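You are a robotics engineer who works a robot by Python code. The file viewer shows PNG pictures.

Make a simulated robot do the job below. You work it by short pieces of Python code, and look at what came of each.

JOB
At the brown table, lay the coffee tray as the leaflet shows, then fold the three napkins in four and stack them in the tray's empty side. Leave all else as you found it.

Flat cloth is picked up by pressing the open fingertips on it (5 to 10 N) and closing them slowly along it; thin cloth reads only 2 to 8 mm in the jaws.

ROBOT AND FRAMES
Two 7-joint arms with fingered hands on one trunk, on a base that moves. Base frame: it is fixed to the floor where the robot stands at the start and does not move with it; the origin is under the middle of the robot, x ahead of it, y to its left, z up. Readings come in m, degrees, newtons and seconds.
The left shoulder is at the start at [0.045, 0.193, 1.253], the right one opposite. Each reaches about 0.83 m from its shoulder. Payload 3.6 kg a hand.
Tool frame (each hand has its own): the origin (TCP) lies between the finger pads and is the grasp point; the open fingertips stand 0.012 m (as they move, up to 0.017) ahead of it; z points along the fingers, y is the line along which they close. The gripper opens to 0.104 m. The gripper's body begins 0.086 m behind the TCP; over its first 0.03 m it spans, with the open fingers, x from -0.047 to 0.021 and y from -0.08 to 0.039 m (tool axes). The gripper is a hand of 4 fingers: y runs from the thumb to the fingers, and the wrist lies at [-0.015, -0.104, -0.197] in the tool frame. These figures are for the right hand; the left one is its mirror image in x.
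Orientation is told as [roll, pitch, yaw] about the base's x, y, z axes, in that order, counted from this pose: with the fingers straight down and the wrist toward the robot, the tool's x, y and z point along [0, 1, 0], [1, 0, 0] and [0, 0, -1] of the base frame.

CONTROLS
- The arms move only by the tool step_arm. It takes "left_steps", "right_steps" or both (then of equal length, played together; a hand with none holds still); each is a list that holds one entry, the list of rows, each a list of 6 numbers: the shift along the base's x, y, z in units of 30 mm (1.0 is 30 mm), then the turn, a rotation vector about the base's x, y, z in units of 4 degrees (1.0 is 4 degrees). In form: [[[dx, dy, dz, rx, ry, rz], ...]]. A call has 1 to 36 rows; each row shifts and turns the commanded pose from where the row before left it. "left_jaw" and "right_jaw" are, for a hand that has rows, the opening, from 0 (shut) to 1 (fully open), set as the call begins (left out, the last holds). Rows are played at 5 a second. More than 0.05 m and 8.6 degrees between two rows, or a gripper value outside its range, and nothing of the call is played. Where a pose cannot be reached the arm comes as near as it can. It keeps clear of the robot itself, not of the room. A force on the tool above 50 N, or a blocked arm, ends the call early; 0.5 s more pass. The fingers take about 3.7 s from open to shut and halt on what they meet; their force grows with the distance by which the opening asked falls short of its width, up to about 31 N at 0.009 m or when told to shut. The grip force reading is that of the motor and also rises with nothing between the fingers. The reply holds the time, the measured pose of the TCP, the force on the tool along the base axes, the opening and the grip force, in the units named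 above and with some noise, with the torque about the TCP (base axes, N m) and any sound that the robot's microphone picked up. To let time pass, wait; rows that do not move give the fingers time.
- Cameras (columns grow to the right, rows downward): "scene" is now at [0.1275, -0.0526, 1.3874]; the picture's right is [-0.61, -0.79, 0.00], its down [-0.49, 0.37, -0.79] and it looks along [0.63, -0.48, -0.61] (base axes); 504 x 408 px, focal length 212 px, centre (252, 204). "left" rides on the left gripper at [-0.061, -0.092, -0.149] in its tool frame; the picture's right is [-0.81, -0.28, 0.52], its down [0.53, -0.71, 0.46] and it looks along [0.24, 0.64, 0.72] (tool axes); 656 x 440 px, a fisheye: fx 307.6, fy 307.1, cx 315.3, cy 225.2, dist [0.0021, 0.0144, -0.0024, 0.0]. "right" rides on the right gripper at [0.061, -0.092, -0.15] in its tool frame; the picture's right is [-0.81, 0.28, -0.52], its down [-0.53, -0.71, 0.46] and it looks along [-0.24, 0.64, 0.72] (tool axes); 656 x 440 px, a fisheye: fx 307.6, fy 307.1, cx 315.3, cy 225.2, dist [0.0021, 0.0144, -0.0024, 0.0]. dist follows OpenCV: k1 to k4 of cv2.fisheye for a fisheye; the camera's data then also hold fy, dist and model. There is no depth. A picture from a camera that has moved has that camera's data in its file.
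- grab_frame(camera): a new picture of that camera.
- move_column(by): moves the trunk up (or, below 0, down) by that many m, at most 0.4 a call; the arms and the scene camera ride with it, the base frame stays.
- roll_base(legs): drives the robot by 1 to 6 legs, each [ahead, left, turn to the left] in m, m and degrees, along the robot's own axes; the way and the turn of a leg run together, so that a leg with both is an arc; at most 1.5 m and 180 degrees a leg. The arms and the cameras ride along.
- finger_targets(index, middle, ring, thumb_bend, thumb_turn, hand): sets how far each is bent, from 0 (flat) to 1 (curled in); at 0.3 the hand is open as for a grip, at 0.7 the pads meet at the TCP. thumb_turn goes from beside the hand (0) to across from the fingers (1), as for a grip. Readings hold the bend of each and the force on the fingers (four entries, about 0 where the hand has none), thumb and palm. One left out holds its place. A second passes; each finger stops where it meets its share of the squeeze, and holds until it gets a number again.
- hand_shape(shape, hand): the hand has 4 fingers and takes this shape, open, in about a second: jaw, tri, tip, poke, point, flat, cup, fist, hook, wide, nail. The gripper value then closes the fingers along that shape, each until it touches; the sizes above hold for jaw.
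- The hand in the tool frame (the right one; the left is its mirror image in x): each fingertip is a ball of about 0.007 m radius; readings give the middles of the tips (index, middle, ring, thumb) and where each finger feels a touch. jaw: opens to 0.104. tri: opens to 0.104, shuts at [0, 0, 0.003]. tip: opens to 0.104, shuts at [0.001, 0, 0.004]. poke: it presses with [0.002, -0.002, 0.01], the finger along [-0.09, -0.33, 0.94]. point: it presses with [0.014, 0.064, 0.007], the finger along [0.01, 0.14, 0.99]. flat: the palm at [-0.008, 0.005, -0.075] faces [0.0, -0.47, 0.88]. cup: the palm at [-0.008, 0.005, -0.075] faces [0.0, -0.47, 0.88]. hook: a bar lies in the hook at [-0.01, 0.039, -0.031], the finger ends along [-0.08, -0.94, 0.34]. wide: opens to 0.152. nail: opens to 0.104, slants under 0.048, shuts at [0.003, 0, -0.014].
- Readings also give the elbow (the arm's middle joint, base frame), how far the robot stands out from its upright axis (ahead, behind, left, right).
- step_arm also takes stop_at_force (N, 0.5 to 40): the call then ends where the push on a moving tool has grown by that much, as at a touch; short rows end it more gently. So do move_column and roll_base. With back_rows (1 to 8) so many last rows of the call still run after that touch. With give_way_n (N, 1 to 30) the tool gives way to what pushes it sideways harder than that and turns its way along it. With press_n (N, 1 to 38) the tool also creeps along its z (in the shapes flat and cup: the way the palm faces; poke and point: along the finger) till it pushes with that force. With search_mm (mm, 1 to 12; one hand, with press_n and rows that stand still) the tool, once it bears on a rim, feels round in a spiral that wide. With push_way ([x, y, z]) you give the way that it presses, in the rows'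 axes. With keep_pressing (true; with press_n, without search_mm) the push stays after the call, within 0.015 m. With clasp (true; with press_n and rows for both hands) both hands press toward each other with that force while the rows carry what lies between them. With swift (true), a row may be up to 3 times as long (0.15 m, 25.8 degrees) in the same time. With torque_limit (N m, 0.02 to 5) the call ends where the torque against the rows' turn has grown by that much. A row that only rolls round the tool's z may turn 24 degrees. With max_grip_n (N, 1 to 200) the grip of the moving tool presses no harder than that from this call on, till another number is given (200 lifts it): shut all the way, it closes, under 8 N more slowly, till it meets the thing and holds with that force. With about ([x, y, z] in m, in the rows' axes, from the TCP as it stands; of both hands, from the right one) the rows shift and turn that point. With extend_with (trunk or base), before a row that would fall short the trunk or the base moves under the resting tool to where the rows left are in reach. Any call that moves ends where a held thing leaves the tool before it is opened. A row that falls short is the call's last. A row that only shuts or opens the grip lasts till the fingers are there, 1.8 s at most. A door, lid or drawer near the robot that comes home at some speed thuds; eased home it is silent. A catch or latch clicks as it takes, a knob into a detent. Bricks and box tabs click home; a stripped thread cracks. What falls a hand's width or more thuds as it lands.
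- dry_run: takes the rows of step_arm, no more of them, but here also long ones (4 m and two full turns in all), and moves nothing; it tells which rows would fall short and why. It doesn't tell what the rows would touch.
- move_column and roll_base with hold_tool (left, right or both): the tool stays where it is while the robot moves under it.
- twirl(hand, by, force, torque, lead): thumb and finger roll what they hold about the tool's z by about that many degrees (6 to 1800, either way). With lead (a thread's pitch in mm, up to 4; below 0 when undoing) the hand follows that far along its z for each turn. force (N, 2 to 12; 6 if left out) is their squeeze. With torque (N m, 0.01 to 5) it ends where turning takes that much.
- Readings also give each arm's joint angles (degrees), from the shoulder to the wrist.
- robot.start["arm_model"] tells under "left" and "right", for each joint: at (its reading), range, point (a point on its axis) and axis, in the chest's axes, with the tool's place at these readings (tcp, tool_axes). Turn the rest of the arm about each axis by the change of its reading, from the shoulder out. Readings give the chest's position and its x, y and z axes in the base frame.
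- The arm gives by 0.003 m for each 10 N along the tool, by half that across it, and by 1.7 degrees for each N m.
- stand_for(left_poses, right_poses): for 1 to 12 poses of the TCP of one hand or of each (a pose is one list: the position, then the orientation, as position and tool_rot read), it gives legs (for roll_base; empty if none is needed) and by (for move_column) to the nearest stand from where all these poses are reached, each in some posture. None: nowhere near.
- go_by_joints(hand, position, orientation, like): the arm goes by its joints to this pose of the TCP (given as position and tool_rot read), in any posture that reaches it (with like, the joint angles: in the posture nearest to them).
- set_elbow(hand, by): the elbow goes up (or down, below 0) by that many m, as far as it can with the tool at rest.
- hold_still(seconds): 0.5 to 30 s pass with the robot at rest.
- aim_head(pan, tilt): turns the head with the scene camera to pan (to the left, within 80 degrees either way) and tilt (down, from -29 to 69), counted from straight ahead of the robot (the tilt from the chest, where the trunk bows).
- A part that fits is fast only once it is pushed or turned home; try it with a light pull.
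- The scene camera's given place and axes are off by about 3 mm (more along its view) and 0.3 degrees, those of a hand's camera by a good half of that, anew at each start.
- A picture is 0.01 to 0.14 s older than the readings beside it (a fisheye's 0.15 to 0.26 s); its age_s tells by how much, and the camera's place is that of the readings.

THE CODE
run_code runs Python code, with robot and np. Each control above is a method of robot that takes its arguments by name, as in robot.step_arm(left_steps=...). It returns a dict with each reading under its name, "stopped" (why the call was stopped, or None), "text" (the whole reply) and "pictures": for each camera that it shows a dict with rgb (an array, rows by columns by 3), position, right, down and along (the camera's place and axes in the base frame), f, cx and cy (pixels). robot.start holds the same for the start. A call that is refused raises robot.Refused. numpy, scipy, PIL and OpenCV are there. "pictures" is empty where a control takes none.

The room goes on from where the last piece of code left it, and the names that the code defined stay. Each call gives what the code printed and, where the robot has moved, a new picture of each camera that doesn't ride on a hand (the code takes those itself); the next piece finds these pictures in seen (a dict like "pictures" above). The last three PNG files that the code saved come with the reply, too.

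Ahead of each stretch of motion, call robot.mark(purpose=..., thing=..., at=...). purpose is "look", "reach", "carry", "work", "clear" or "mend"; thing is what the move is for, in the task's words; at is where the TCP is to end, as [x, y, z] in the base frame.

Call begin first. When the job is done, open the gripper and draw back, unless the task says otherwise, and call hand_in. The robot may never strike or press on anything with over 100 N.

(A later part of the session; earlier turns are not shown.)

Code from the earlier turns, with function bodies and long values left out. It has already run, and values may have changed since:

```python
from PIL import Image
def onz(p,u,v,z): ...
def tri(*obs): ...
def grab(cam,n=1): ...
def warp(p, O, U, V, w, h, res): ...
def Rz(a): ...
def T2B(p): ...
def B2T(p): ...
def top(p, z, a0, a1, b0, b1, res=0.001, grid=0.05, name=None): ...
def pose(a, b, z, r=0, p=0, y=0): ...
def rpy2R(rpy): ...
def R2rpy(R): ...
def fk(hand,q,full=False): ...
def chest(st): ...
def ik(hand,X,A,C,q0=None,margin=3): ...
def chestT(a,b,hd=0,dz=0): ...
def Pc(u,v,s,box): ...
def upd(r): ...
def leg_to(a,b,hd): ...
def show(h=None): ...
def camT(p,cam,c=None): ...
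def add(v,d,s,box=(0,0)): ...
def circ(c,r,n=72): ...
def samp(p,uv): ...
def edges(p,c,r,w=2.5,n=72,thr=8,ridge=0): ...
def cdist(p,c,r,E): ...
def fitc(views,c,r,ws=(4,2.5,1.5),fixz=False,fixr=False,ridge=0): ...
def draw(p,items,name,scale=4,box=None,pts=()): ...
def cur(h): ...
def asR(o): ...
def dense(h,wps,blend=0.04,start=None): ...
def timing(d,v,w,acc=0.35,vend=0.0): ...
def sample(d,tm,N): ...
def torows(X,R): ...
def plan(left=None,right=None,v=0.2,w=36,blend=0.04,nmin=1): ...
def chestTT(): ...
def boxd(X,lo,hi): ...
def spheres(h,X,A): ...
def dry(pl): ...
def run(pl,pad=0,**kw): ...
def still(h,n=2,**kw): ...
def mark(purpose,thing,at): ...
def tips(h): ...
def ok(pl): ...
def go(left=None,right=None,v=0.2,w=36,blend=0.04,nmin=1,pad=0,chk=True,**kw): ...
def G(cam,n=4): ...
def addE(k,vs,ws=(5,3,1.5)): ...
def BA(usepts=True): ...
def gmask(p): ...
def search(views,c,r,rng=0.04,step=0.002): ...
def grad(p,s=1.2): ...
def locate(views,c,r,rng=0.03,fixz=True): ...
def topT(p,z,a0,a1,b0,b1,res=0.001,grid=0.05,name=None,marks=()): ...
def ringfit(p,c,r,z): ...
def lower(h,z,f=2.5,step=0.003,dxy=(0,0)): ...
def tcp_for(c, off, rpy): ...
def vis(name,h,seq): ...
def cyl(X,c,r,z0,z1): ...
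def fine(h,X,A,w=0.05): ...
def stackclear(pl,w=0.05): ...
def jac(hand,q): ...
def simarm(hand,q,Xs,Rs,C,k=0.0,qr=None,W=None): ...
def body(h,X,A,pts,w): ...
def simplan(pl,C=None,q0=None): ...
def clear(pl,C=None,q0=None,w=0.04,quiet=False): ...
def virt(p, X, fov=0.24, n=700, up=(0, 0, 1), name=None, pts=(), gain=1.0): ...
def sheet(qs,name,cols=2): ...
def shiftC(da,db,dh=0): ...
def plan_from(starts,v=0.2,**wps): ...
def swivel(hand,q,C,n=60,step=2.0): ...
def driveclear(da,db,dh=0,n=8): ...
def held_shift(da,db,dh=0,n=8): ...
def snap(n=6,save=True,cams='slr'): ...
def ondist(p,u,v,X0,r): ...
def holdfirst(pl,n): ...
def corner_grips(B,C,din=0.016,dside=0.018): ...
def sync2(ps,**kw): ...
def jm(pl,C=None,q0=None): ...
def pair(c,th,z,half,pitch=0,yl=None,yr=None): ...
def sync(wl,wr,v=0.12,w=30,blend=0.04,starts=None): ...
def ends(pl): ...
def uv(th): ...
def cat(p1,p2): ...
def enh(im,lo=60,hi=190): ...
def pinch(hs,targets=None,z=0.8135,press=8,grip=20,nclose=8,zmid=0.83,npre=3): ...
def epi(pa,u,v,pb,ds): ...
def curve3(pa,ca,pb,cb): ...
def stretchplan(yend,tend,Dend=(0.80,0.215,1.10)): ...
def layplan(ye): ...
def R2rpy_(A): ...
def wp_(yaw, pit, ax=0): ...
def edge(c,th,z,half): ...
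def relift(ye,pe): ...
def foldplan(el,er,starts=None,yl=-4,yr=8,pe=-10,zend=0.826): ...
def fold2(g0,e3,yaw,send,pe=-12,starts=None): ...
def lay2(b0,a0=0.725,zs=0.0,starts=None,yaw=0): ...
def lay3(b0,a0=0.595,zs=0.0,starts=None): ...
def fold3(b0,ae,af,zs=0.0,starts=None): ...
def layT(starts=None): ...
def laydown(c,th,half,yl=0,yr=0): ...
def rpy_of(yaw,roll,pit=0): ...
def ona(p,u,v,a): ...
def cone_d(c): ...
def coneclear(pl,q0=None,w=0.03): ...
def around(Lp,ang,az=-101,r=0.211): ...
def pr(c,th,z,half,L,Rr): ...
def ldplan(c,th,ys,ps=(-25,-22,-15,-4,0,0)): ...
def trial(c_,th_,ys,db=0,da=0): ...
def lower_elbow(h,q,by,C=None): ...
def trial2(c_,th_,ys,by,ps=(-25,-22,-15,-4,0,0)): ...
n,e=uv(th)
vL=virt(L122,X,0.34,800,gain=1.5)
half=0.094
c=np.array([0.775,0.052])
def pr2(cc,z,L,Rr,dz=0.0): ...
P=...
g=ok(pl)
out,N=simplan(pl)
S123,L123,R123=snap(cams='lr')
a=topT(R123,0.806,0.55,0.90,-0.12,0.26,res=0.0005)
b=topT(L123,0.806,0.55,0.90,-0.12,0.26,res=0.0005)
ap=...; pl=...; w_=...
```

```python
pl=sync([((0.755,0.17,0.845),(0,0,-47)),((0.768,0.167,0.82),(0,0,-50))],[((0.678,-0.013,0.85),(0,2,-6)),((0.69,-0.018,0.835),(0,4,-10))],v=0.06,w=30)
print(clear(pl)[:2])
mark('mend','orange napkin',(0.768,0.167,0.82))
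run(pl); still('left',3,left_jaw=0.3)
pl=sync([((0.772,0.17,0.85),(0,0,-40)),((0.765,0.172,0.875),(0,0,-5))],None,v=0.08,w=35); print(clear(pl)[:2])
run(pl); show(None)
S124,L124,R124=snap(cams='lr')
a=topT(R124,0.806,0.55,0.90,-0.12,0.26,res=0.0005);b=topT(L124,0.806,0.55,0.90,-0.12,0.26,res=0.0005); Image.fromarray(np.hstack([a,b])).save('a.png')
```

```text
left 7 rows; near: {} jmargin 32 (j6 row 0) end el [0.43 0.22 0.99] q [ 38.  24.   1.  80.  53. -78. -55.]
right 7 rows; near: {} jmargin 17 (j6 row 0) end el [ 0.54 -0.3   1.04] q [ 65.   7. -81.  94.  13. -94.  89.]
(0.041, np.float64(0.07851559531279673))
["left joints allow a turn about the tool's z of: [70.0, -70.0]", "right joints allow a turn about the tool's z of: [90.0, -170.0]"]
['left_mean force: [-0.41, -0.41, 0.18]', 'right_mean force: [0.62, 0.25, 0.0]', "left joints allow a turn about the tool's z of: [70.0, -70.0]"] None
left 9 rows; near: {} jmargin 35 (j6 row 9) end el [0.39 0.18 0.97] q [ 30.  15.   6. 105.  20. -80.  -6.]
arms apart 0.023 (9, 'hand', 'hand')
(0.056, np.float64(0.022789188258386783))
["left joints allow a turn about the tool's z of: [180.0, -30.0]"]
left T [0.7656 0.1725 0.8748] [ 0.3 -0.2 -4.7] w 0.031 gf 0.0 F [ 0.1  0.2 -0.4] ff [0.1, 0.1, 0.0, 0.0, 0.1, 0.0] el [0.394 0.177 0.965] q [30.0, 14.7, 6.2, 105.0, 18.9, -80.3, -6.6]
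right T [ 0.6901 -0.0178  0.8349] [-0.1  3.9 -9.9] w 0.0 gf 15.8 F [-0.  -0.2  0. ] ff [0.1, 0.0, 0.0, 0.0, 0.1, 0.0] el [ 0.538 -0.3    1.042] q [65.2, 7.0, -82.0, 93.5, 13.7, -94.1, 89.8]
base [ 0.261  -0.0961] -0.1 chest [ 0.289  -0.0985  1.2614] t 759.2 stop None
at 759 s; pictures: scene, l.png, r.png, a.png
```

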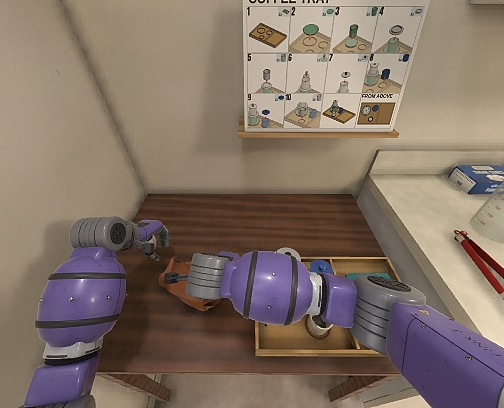

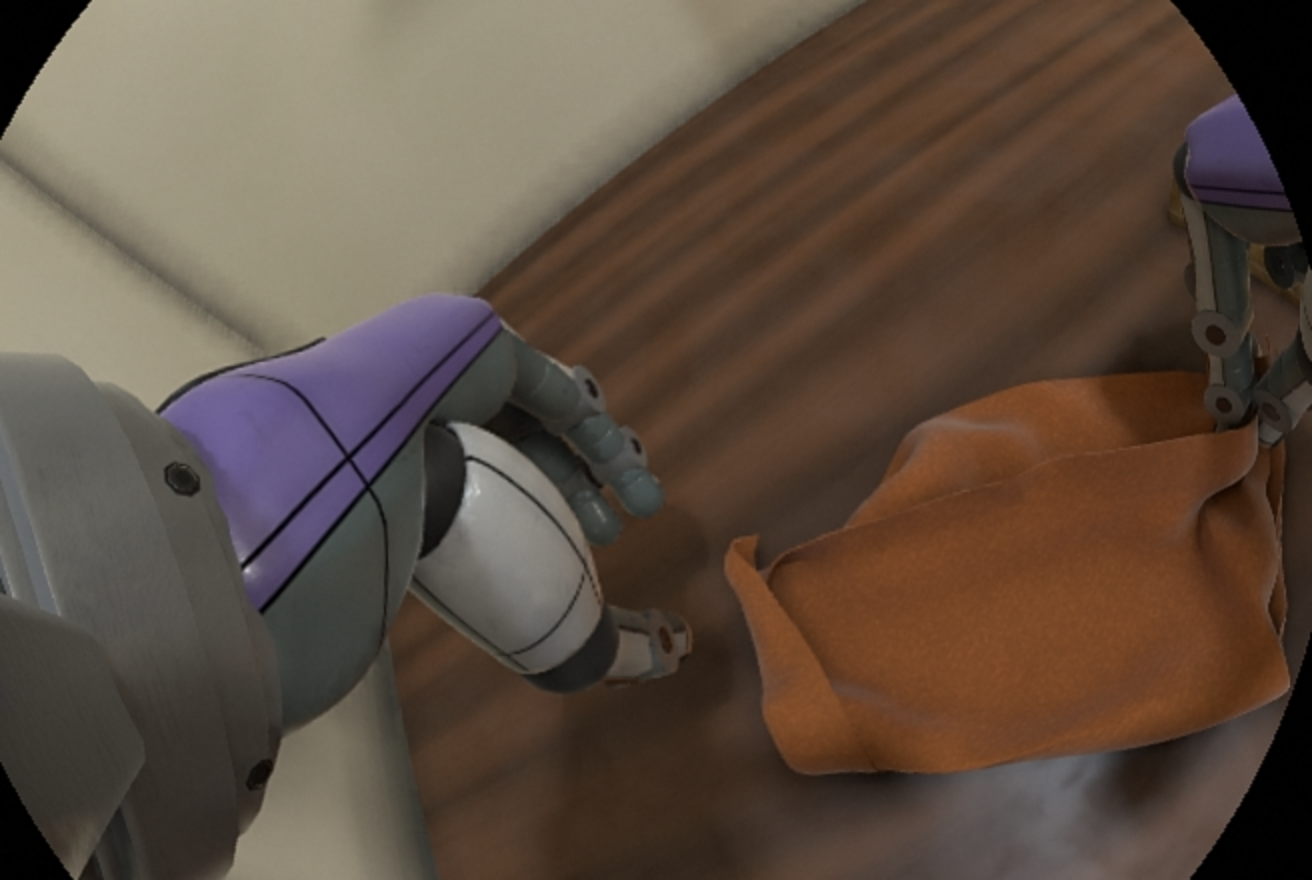

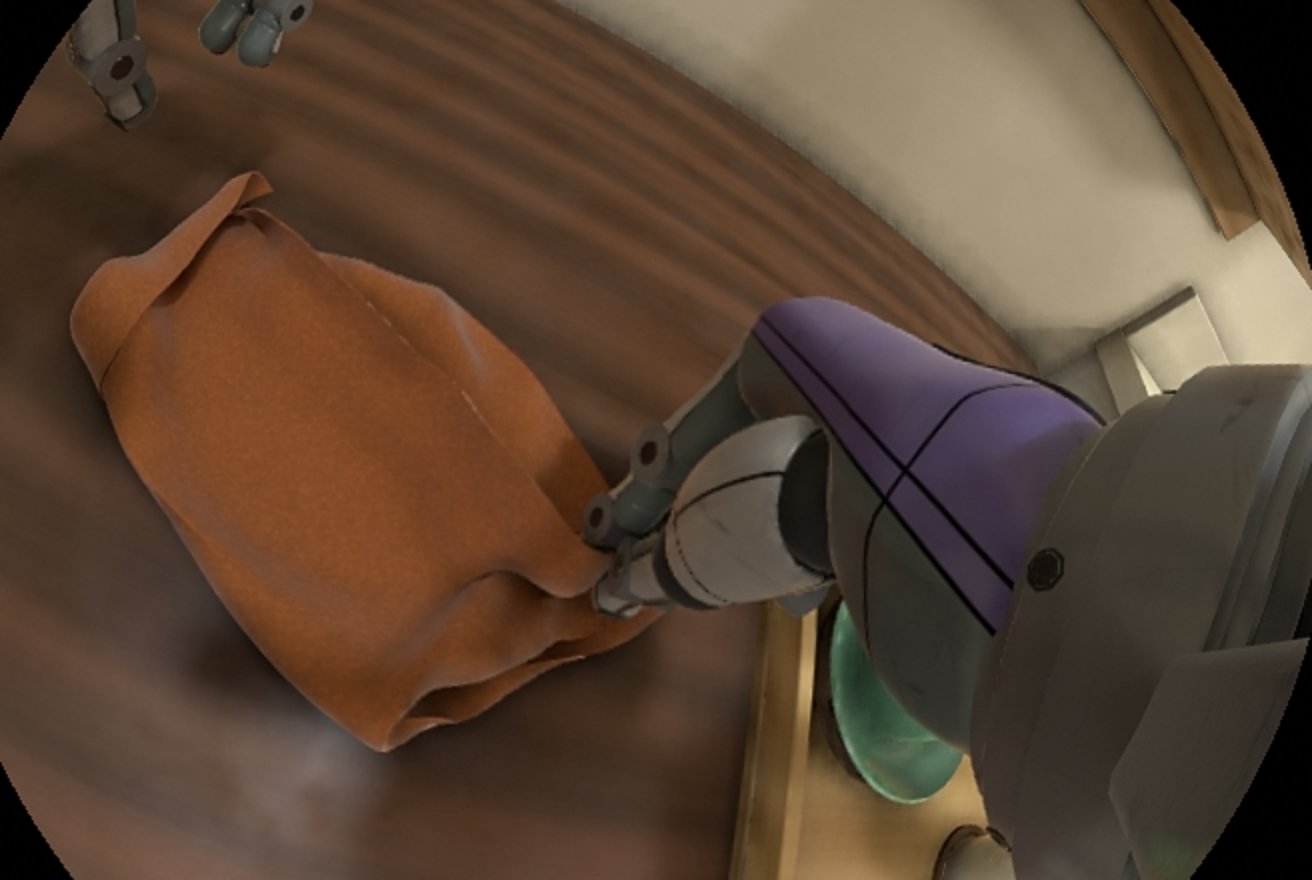

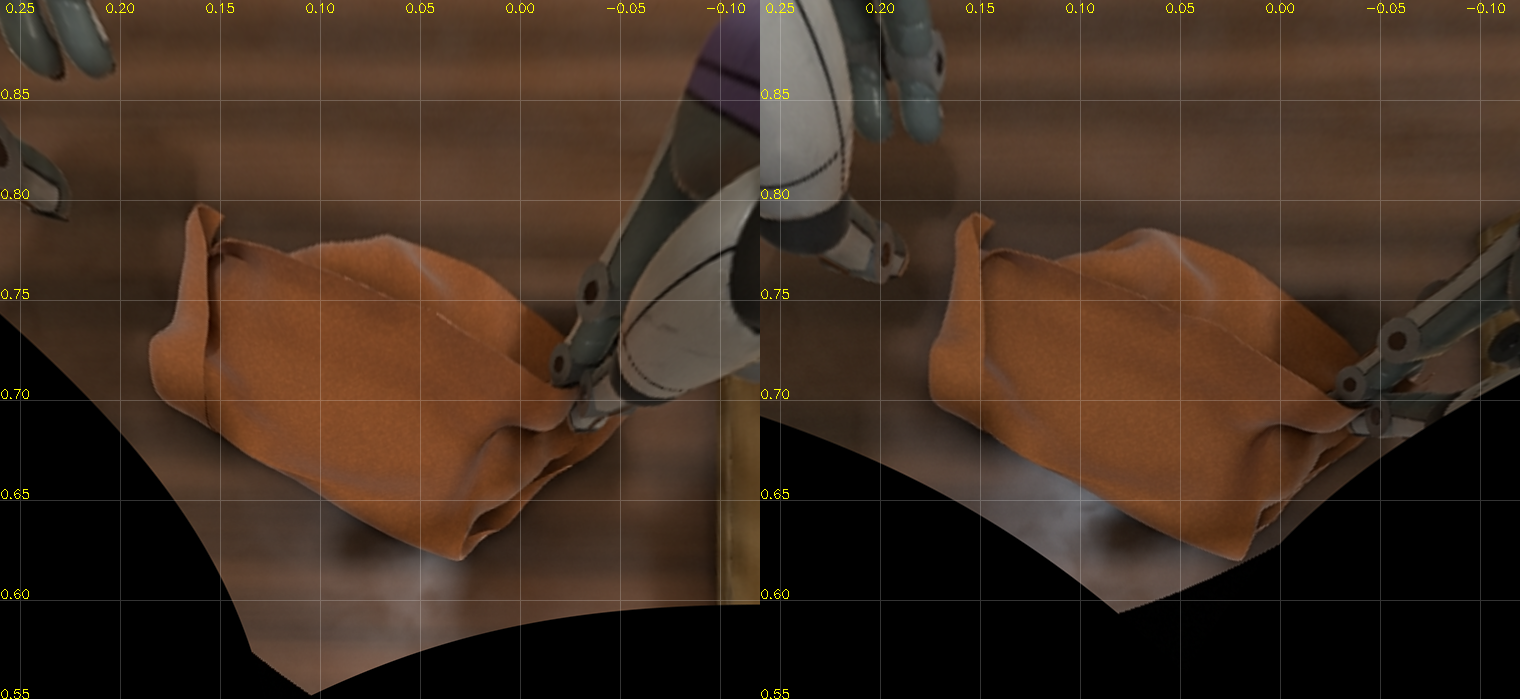

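```python
X=(0.77,0.15,0.812); vL=virt(L124,X,0.1,800,gain=1.6); vR=virt(R124,X,0.1,800,gain=1.6)
Image.fromarray(np.hstack([vL['show'],vR['show']])).save('a.png'); print(np.round(L124['position'],3),np.round(R124['position'],3))
X=(0.67,-0.01,0.815); wL=virt(L124,X,0.14,800,gain=1.6); wR=virt(R124,X,0.14,800,gain=1.6)
Image.fromarray(np.hstack([wL['show'],wR['show']])).save('b.png')
```

```text
[0.668 0.116 1.024] [0.621 0.057 0.991]
at 759 s; pictures: a.png, b.png
```

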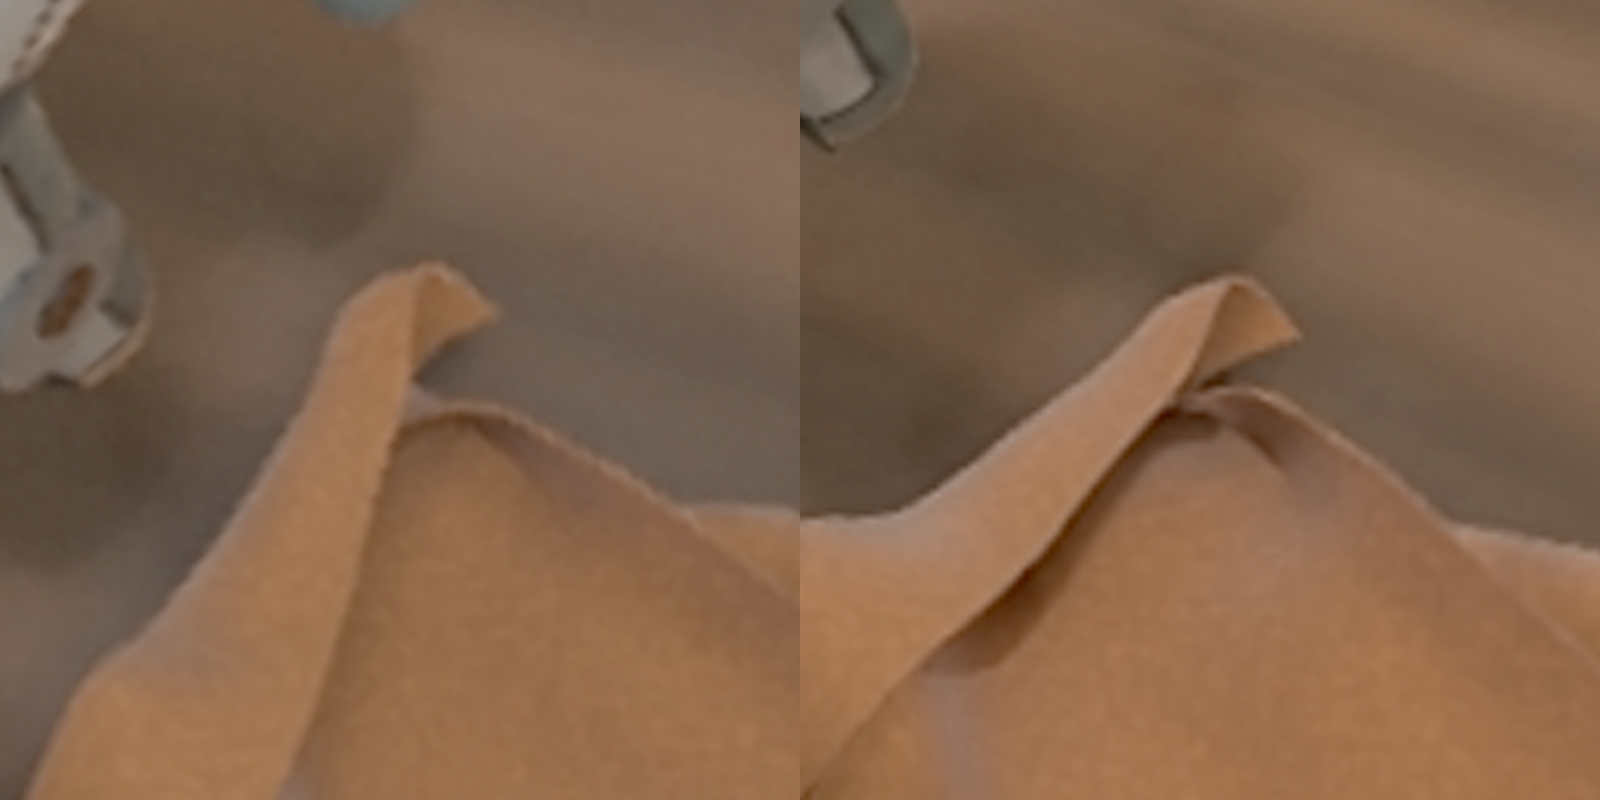

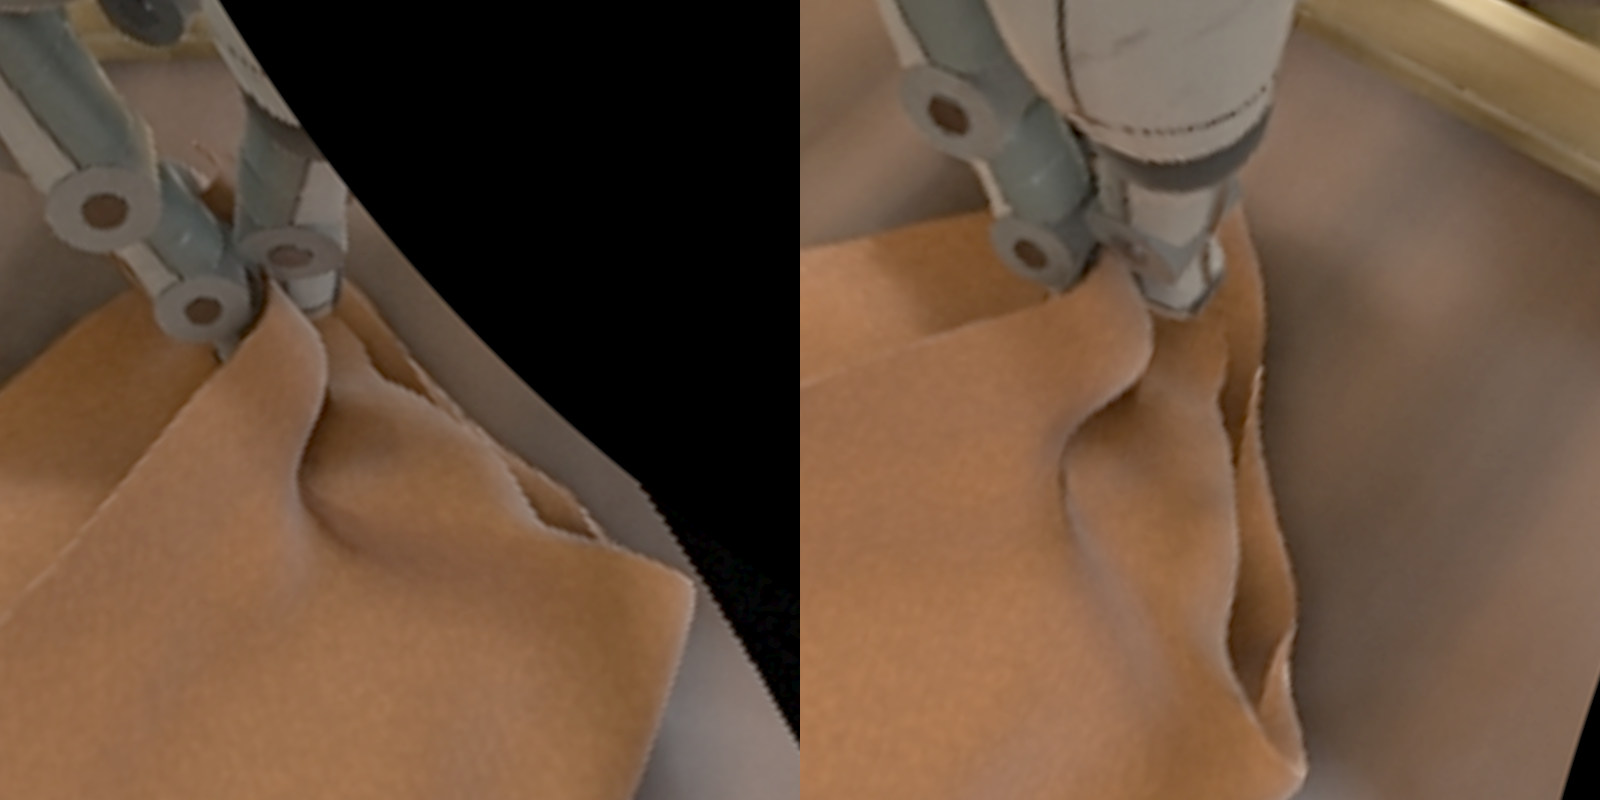

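```python
print('tip',tri((vL,499,315),(vR,503,338)),'kink',tri((vL,432,266),(vR,435,276)))
curve3(vL,[(450,403),(500,410),(560,440),(630,485),(700,525)],vR,[(385,402),(420,392),(460,388),(510,412),(580,465),(650,527),(720,590),(790,660)])
curve3(vL,[(410,380),(385,470),(355,590),(325,700)],vR,[(430,285),(395,375),(340,430),(250,545),(120,660),(20,770)])
gL=np.array([0.765,0.131])
pl=sync([((0.768,0.145,0.865),(0,0,-18)),((*gL,0.84),(0,0,-22))],[((0.688,-0.02,0.838),(0,2,2)),((0.686,-0.022,0.84),(0,0,10))],v=0.06,w=25)
w_,ap,q=clear(pl); print(w_,ap); p2=sync([((*gL,0.8145),None)],None,starts=ends(pl),v=0.05); print(clear(p2,q0=q)[:2])
```

```text
tip (array([0.7819, 0.1415, 0.8177]), [0.0006, 0.0006]) kink (array([0.7819, 0.1509, 0.8239]), [0.0012, 0.0012])
(450, 403) [441. 390.] [0.7681 0.143  0.8192] [0.0, 0.0]
(500, 410) [487. 401.] [0.7686 0.1369 0.8201] [0.0, 0.0]
(560, 440) [537. 433.] [0.7666 0.1289 0.8209] [0.0, 0.0]
(630, 485) [595. 479.] [0.7633 0.1195 0.8214] [0.0, 0.0]
(700, 525) [663. 538.] [0.7631 0.1104 0.8169] [0.0, 0.0]
(410, 380) [404. 353.] [0.7674 0.1479 0.8234] [0.0, 0.0]
(385, 470) [354. 416.] [0.755  0.1469 0.824 ] [0.0, 0.0]
(355, 590) [290. 494.] [0.7389 0.1449 0.8269] [0.0, 0.0]
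(325, 700) [226. 566.] [0.7252 0.1434 0.8295] [0.0, 0.0]
left 7 rows; near: {} jmargin 35 (j6 row 0) end el [0.39 0.18 0.97] q [ 30.  16.   1.  99.  29. -75. -20.]
right 7 rows; near: {} jmargin 21 (j6 row 0) end el [ 0.54 -0.34  1.05] q [ 68.  15. -87. 102.  14. -82.  78.]
arms apart 0.022 (0, 'hand', 'hand')
0.042 0.022261569706235437
left 5 rows; near: {} jmargin 38 (j2 row 5) end el [0.39 0.18 0.96] q [ 29.  15.   1.  95.  29. -71. -22.]
(0.082, np.float64(0.05272640860530918))
at 759 s; pictures: none, as the robot has not moved
```

```python
gL=np.array([0.765,0.130])
pl=sync([((0.768,0.143,0.865),(0,0,-15)),((*gL,0.84),(0,0,-18)),((*gL,0.8145),(0,0,-18))],[((0.688,-0.02,0.838),(0,2,2)),((0.686,-0.022,0.84),(0,0,10)),((0.686,-0.022,0.84),(0,0,10))],v=0.055,w=25,blend=0.01)
print(clear(pl)[:2])
mark('mend','orange napkin',(*gL,0.8145))
run(pl,left_jaw=0.28); still('left',2,press_n=4); show('left')
S125,L125,R125=snap(save=False)
still('left',7,press_n=4,left_jaw=0,max_grip_n=16); show('left'); print(((tips('left')-cur('left')[0])@cur('left')[1]).round(4))
S126,L126,R126=snap(save=False)
X=(0.76,0.13,0.815)
Image.fromarray(np.vstack([np.hstack([virt(p,X,0.12,600,gain=1.6)['show'] for p in (L125,R125)]),np.hstack([virt(p,X,0.12,600,gain=1.6)['show'] for p in (L126,R126)])])).save('a.png')
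```

```text
left 10 rows; near: {} jmargin 35 (j6 row 0) end el [0.39 0.17 0.96] q [ 28.  14.   1.  96.  25. -70. -18.]
right 10 rows; near: {} jmargin 21 (j6 row 0) end el [ 0.54 -0.34  1.05] q [ 68.  15. -87. 102.  14. -82.  78.]
arms apart 0.022 (0, 'hand', 'hand')
(0.042, np.float64(0.022261569706235437))
["left joints allow a turn about the tool's z of: [110.0, -40.0]", "right joints allow a turn about the tool's z of: [120.0, -70.0]"]
['left_mean force: [0.06, -0.04, 0.63]', 'right_mean force: [0.27, -0.13, 0.01]', "left joints allow a turn about the tool's z of: [110.0, -40.0]"] None
left T [0.7645 0.1292 0.8121] [ -0.2   0.2 -18. ] w 0.0307 gf 0.2 F [-0.2 -0.5  2.1] ff [0.1, 0.0, 0.0, 0.0, 0.0, 0.0] el [0.385 0.171 0.961] q [28.3, 14.2, 0.8, 95.8, 25.6, -70.1, -18.0]
base [ 0.261  -0.0961] -0.1 chest [ 0.2889 -0.0986  1.2613] t 762.2 stop None
['left_mean force: [-0.92, 0.03, 3.27]', 'left_touch: [-, -, -, [-0.0018, -0.0079, 0.0111]]', 'right_mean force: [0.64, 0.12, -0.04]', "left joints allow a turn about the tool's z of: [110.0, -40.0]"] None
left T [0.7641 0.1293 0.8119] [ -0.2   0.2 -18. ] w 0.0 gf 16.3 F [-1.  -0.4  4.5] ff [0.0, 0.1, 0.0, 0.0, 0.4, 0.0] el [0.385 0.172 0.961] q [28.3, 14.2, 0.8, 95.8, 25.6, -70.1, -18.0]
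base [ 0.261  -0.0961] -0.1 chest [ 0.2886 -0.0986  1.2613] t 765.5 stop None
[[-0.0115 -0.0007  0.0022]
 [ 0.0126 -0.0008  0.0028]
 [ 0.0247 -0.0041 -0.0666]
 [ 0.0008 -0.0055  0.0037]]
at 766 s; pictures: scene, a.png
```

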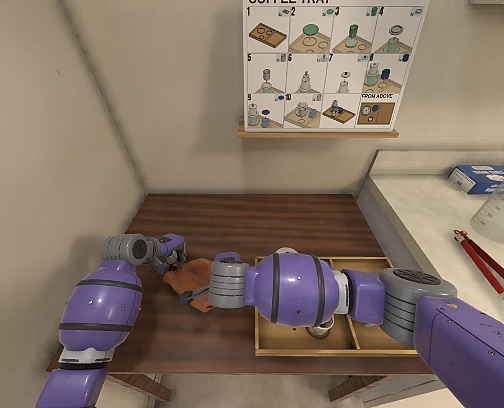

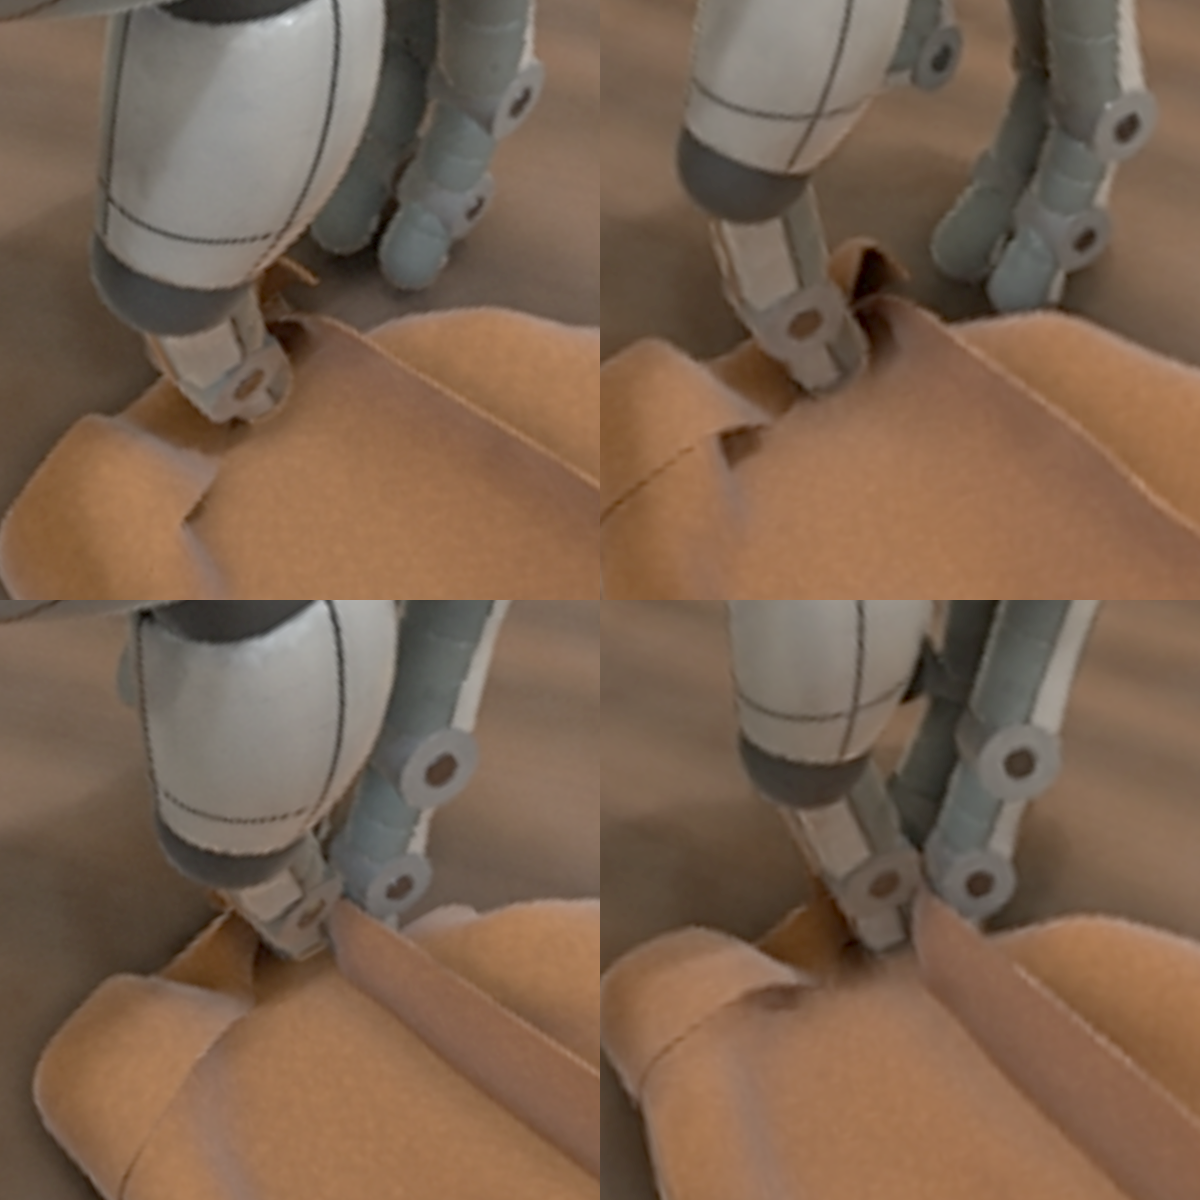

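```python
half=0.086; c=np.array([0.765,0.052])
P=[(((0.766,0.131,0.86),(0,-3,-20)),((0.692,-0.024,0.865),(0,-4,10))),pr2(c-n*0.02,0.96,(0,-15,-25),(0,-22,10)),pr2(c+n*0.02,1.085,(0,-28,-32),(0,-45,10))]
pl=sync2(P,v=0.11); w_,ap,q=clear(pl); g=ok(pl); print(w_,ap,g,np.linalg.norm(pl['left'][0]-pl['right'][0],axis=1).round(3))
if g and w_>0.02 and ap>0.015:
    mark('mend','orange napkin',P[-1][1][0])
    run(pl,pad=6); show(None)
    S127,L127,R127=snap()
```

```text
left 15 rows; near: {} jmargin 32 (j4 row 10) end el [0.46 0.21 1.01] q [ 45.  21.  11. 111.  53. -81. -22.]
right 15 rows; near: {} jmargin 19 (j4 row 15) end el [ 0.58 -0.37  1.12] q [ 82.  21. -88. 125. -17. -94.  82.]
0.049 0.05111176980788068 True [0.173 0.173 0.172 0.172 0.172 0.172 0.172 0.172 0.172 0.172 0.172 0.172 0.172 0.172 0.172 0.172]
['left_mean force: [-0.2, -0.12, 0.12]', 'right_mean force: [0.52, 0.03, -0.29]', "left joints allow a turn about the tool's z of: [180.0, -110.0]", "right joints allow a turn about the tool's z of: [80.0, -110.0]"]
left T [0.8158 0.124  1.0836] [  0.2 -27.9 -32.3] w 0.0 gf 16.3 F [-0.1 -0.   0.1] ff [0.0, 0.1, 0.1, 0.0, 0.0, 0.0] el [0.459 0.216 1.009] q [44.9, 22.0, 10.2, 110.8, 53.8, -80.1, -22.1]
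right T [ 0.7515 -0.0343  1.0853] [ -0.1 -44.9   9.8] w 0.0 gf 16.1 F [ 0.4  0.3 -0.4] ff [0.0, 0.0, 0.0, 0.0, 0.1, 0.1] el [ 0.579 -0.371  1.119] q [81.9, 20.2, -87.0, 125.1, -17.0, -93.8, 81.5]
base [ 0.261  -0.0961] -0.1 chest [ 0.2891 -0.0985  1.2611] t 769.8 stop None
at 771 s; pictures: scene, s.png, l.png, r.png
```

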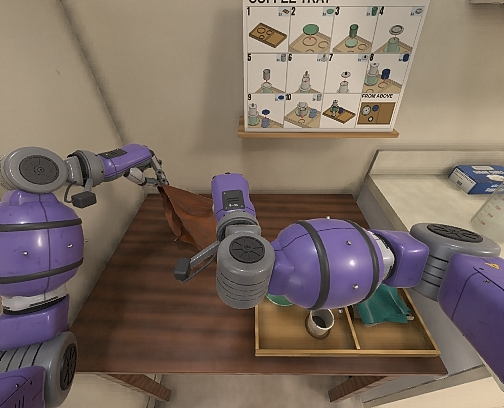

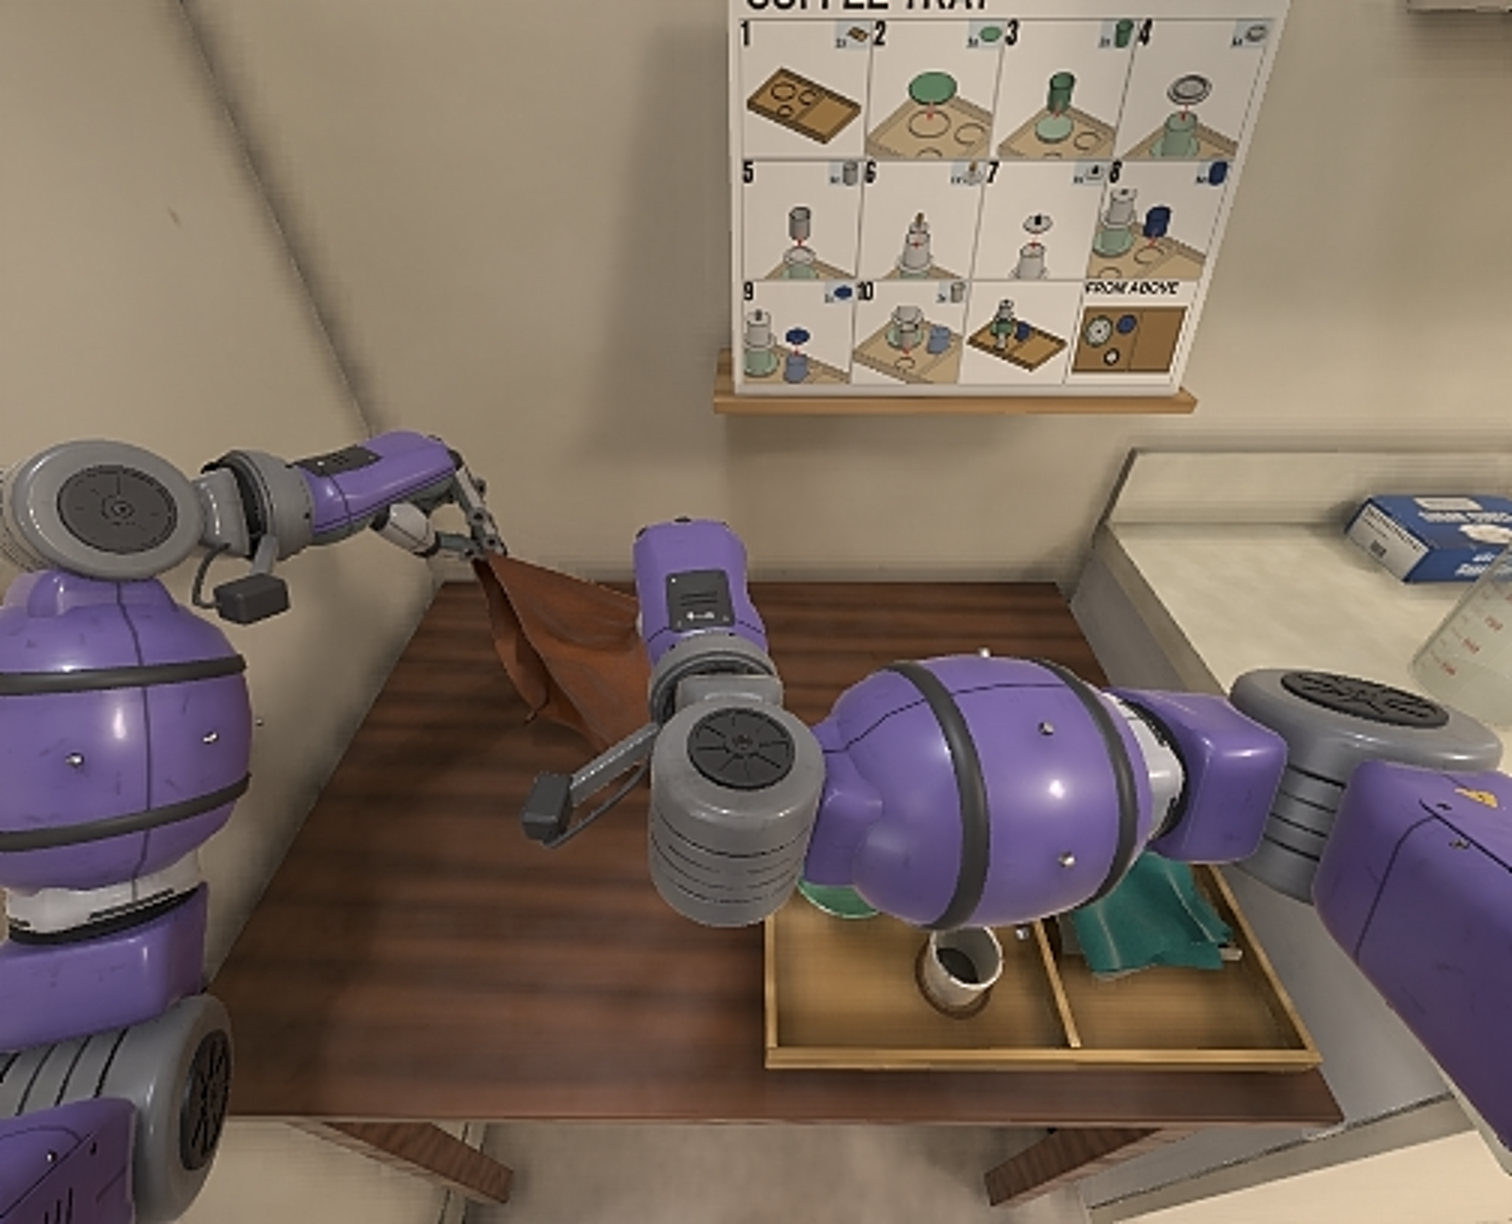

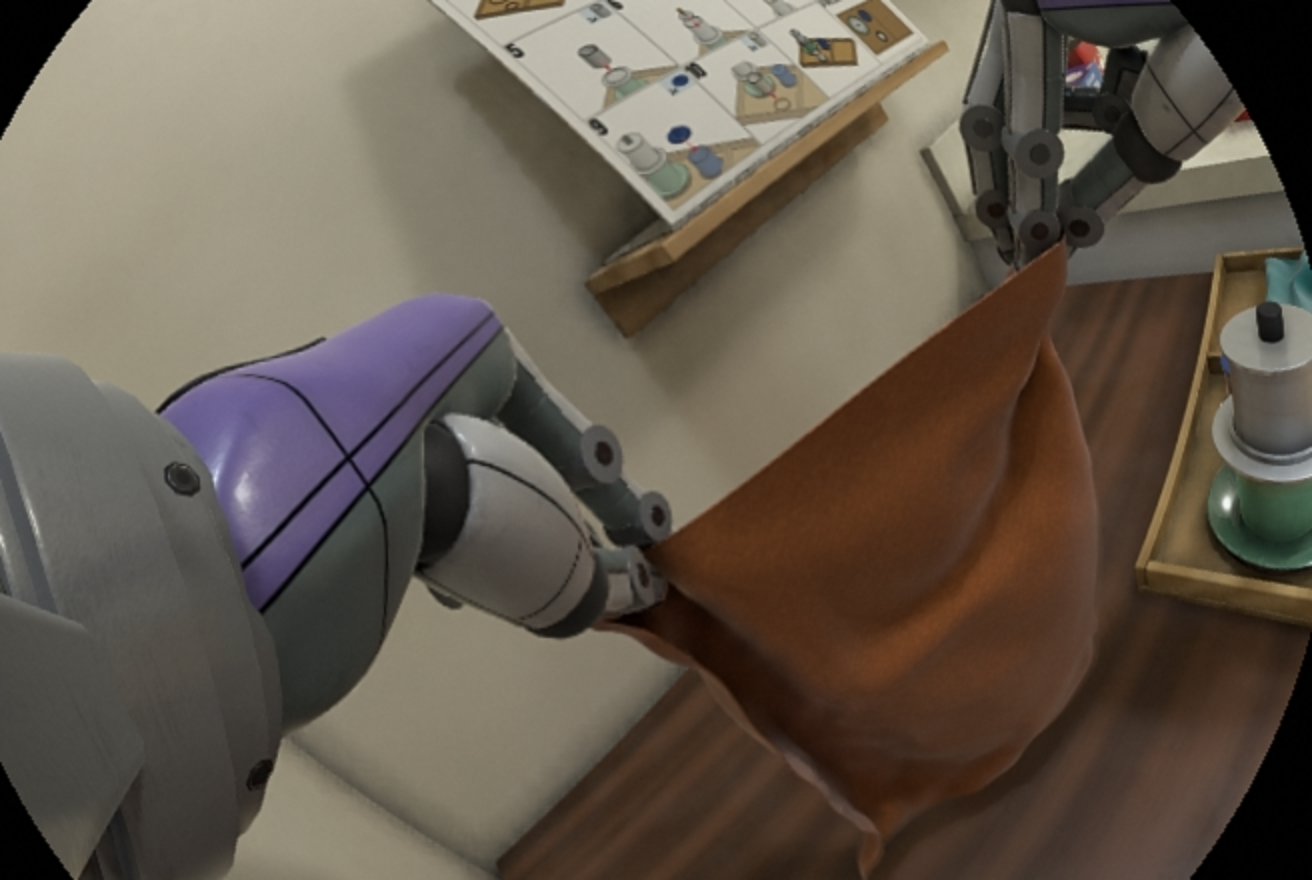

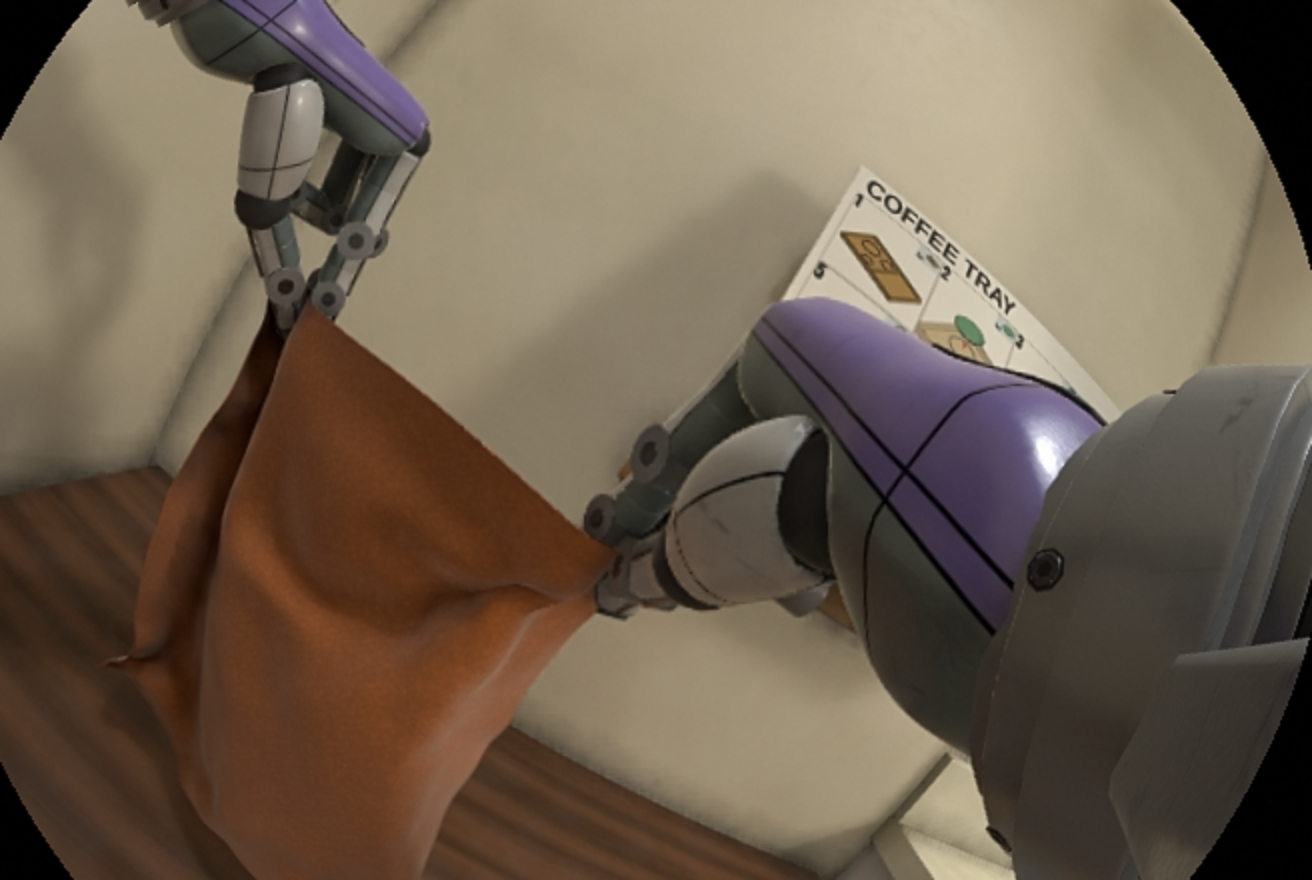

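```python
th=-15; n,e=uv(th); half=0.085; c0=np.array([0.885,0.04])
Pst=[pr2(c0,1.075,(0,-22,-52),(0,-40,5),-0.005)]
p1=sync2(Pst,v=0.08,w=25); w_,ap,q=clear(p1); print(w_,ap,ok(p1))
Pl=[pr2(c0-n*0.02,1.04,(0,-20,-52),(0,-37,5),-0.012),pr2(c0-n*0.065,1.02,(0,-18,-50),(0,-34,7),-0.015),pr2(c0-n*0.12,1.0,(0,-15,-45),(0,-30,10),-0.012),pr2(c0-n*0.18,0.955,(0,-10,-38),(0,-22,12),-0.005),pr2(c0-n*0.245,0.885,(0,-5,-30),(0,-12,14)),pr2(c0-n*0.305,0.826,(0,-3,-25),(0,-8,15))]
p2=sync2(Pl,v=0.13,w=30,starts=ends(p1)); print(clear(p2,q0=q)[:2])
out,N=simplan(p2,None,q); print('el b',[round(float(o[3][3][1]),2) for o in out['left']][::2])
```

```text
left 9 rows; near: {} jmargin 31 (j6 row 9) end el [0.55 0.21 1.1 ] q [ 71.  22.  -1.  66.  66. -84. -51.]
right 9 rows; near: {} jmargin 19 (j4 row 0) end el [ 0.59 -0.36  1.14] q [ 86.  17. -81. 102.  -7. -79.  81.]
0.049 0.10436328753820831 True
left 18 rows; near: {} jmargin 25 (j4 row 16) end el [0.23 0.21 0.97] q [ -1.  21.  21. 119.  48. -70. -34.]
right 18 rows; near: {} jmargin 20 (j6 row 12) end el [ 0.51 -0.29  1.01] q [  59.    6. -100.  109.   -7.  -93.   88.]
(0.043, np.float64(0.07307230173200033))
el b [0.21, 0.22, 0.23, 0.24, 0.25, 0.25, 0.25, 0.24, 0.22, 0.21]
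at 772 s; pictures: scene
```

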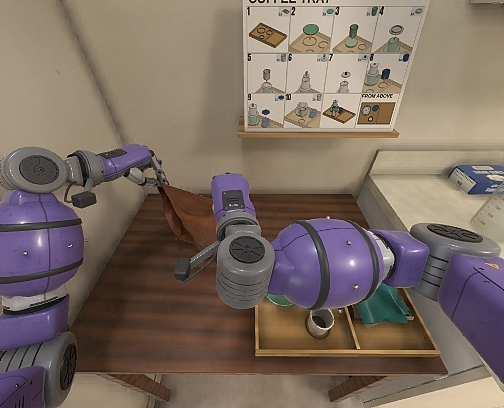

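```python
mark('mend','orange napkin',Pst[0][1][0])
run(p1,pad=5); show(None)
S128,L128,R128=snap(save=False)
X=(0.87,0.05,0.93); vL=virt(L128,X,0.36,800,gain=1.5); vR=virt(R128,X,0.36,800,gain=1.5); vS=virt(S128,X,0.36,800,gain=1.5)
Image.fromarray(np.hstack([vL['show'],vR['show']])).save('a.png'); Image.fromarray(vS['show']).save('b.png')
```

```text
['left_mean force: [-0.42, -0.58, -0.4]', 'right_mean force: [0.89, 0.43, -0.29]', "left joints allow a turn about the tool's z of: [30.0, -170.0]", "right joints allow a turn about the tool's z of: [100.0, -90.0]"]
left T [0.9072 0.1225 1.0702] [ -0.1 -22.  -51.7] w 0.0 gf 15.8 F [-0.1 -0.8 -0.4] ff [0.0, 0.1, 0.1, 0.1, 0.1, 0.0] el [0.553 0.211 1.1  ] q [70.9, 22.0, -0.3, 65.6, 65.0, -83.9, -50.9]
right T [ 0.8636 -0.0422  1.0757] [  0.1 -40.2   5. ] w 0.0 gf 15.6 F [ 0.7  0.7 -0.3] ff [0.0, 0.0, 0.0, 0.0, 0.0, 0.0] el [ 0.593 -0.357  1.14 ] q [86.1, 17.6, -81.4, 102.3, -6.6, -78.8, 81.4]
base [ 0.261  -0.0961] -0.1 chest [ 0.289  -0.0984  1.2613] t 775.2 stop None
at 776 s; pictures: scene, a.png, b.png
```

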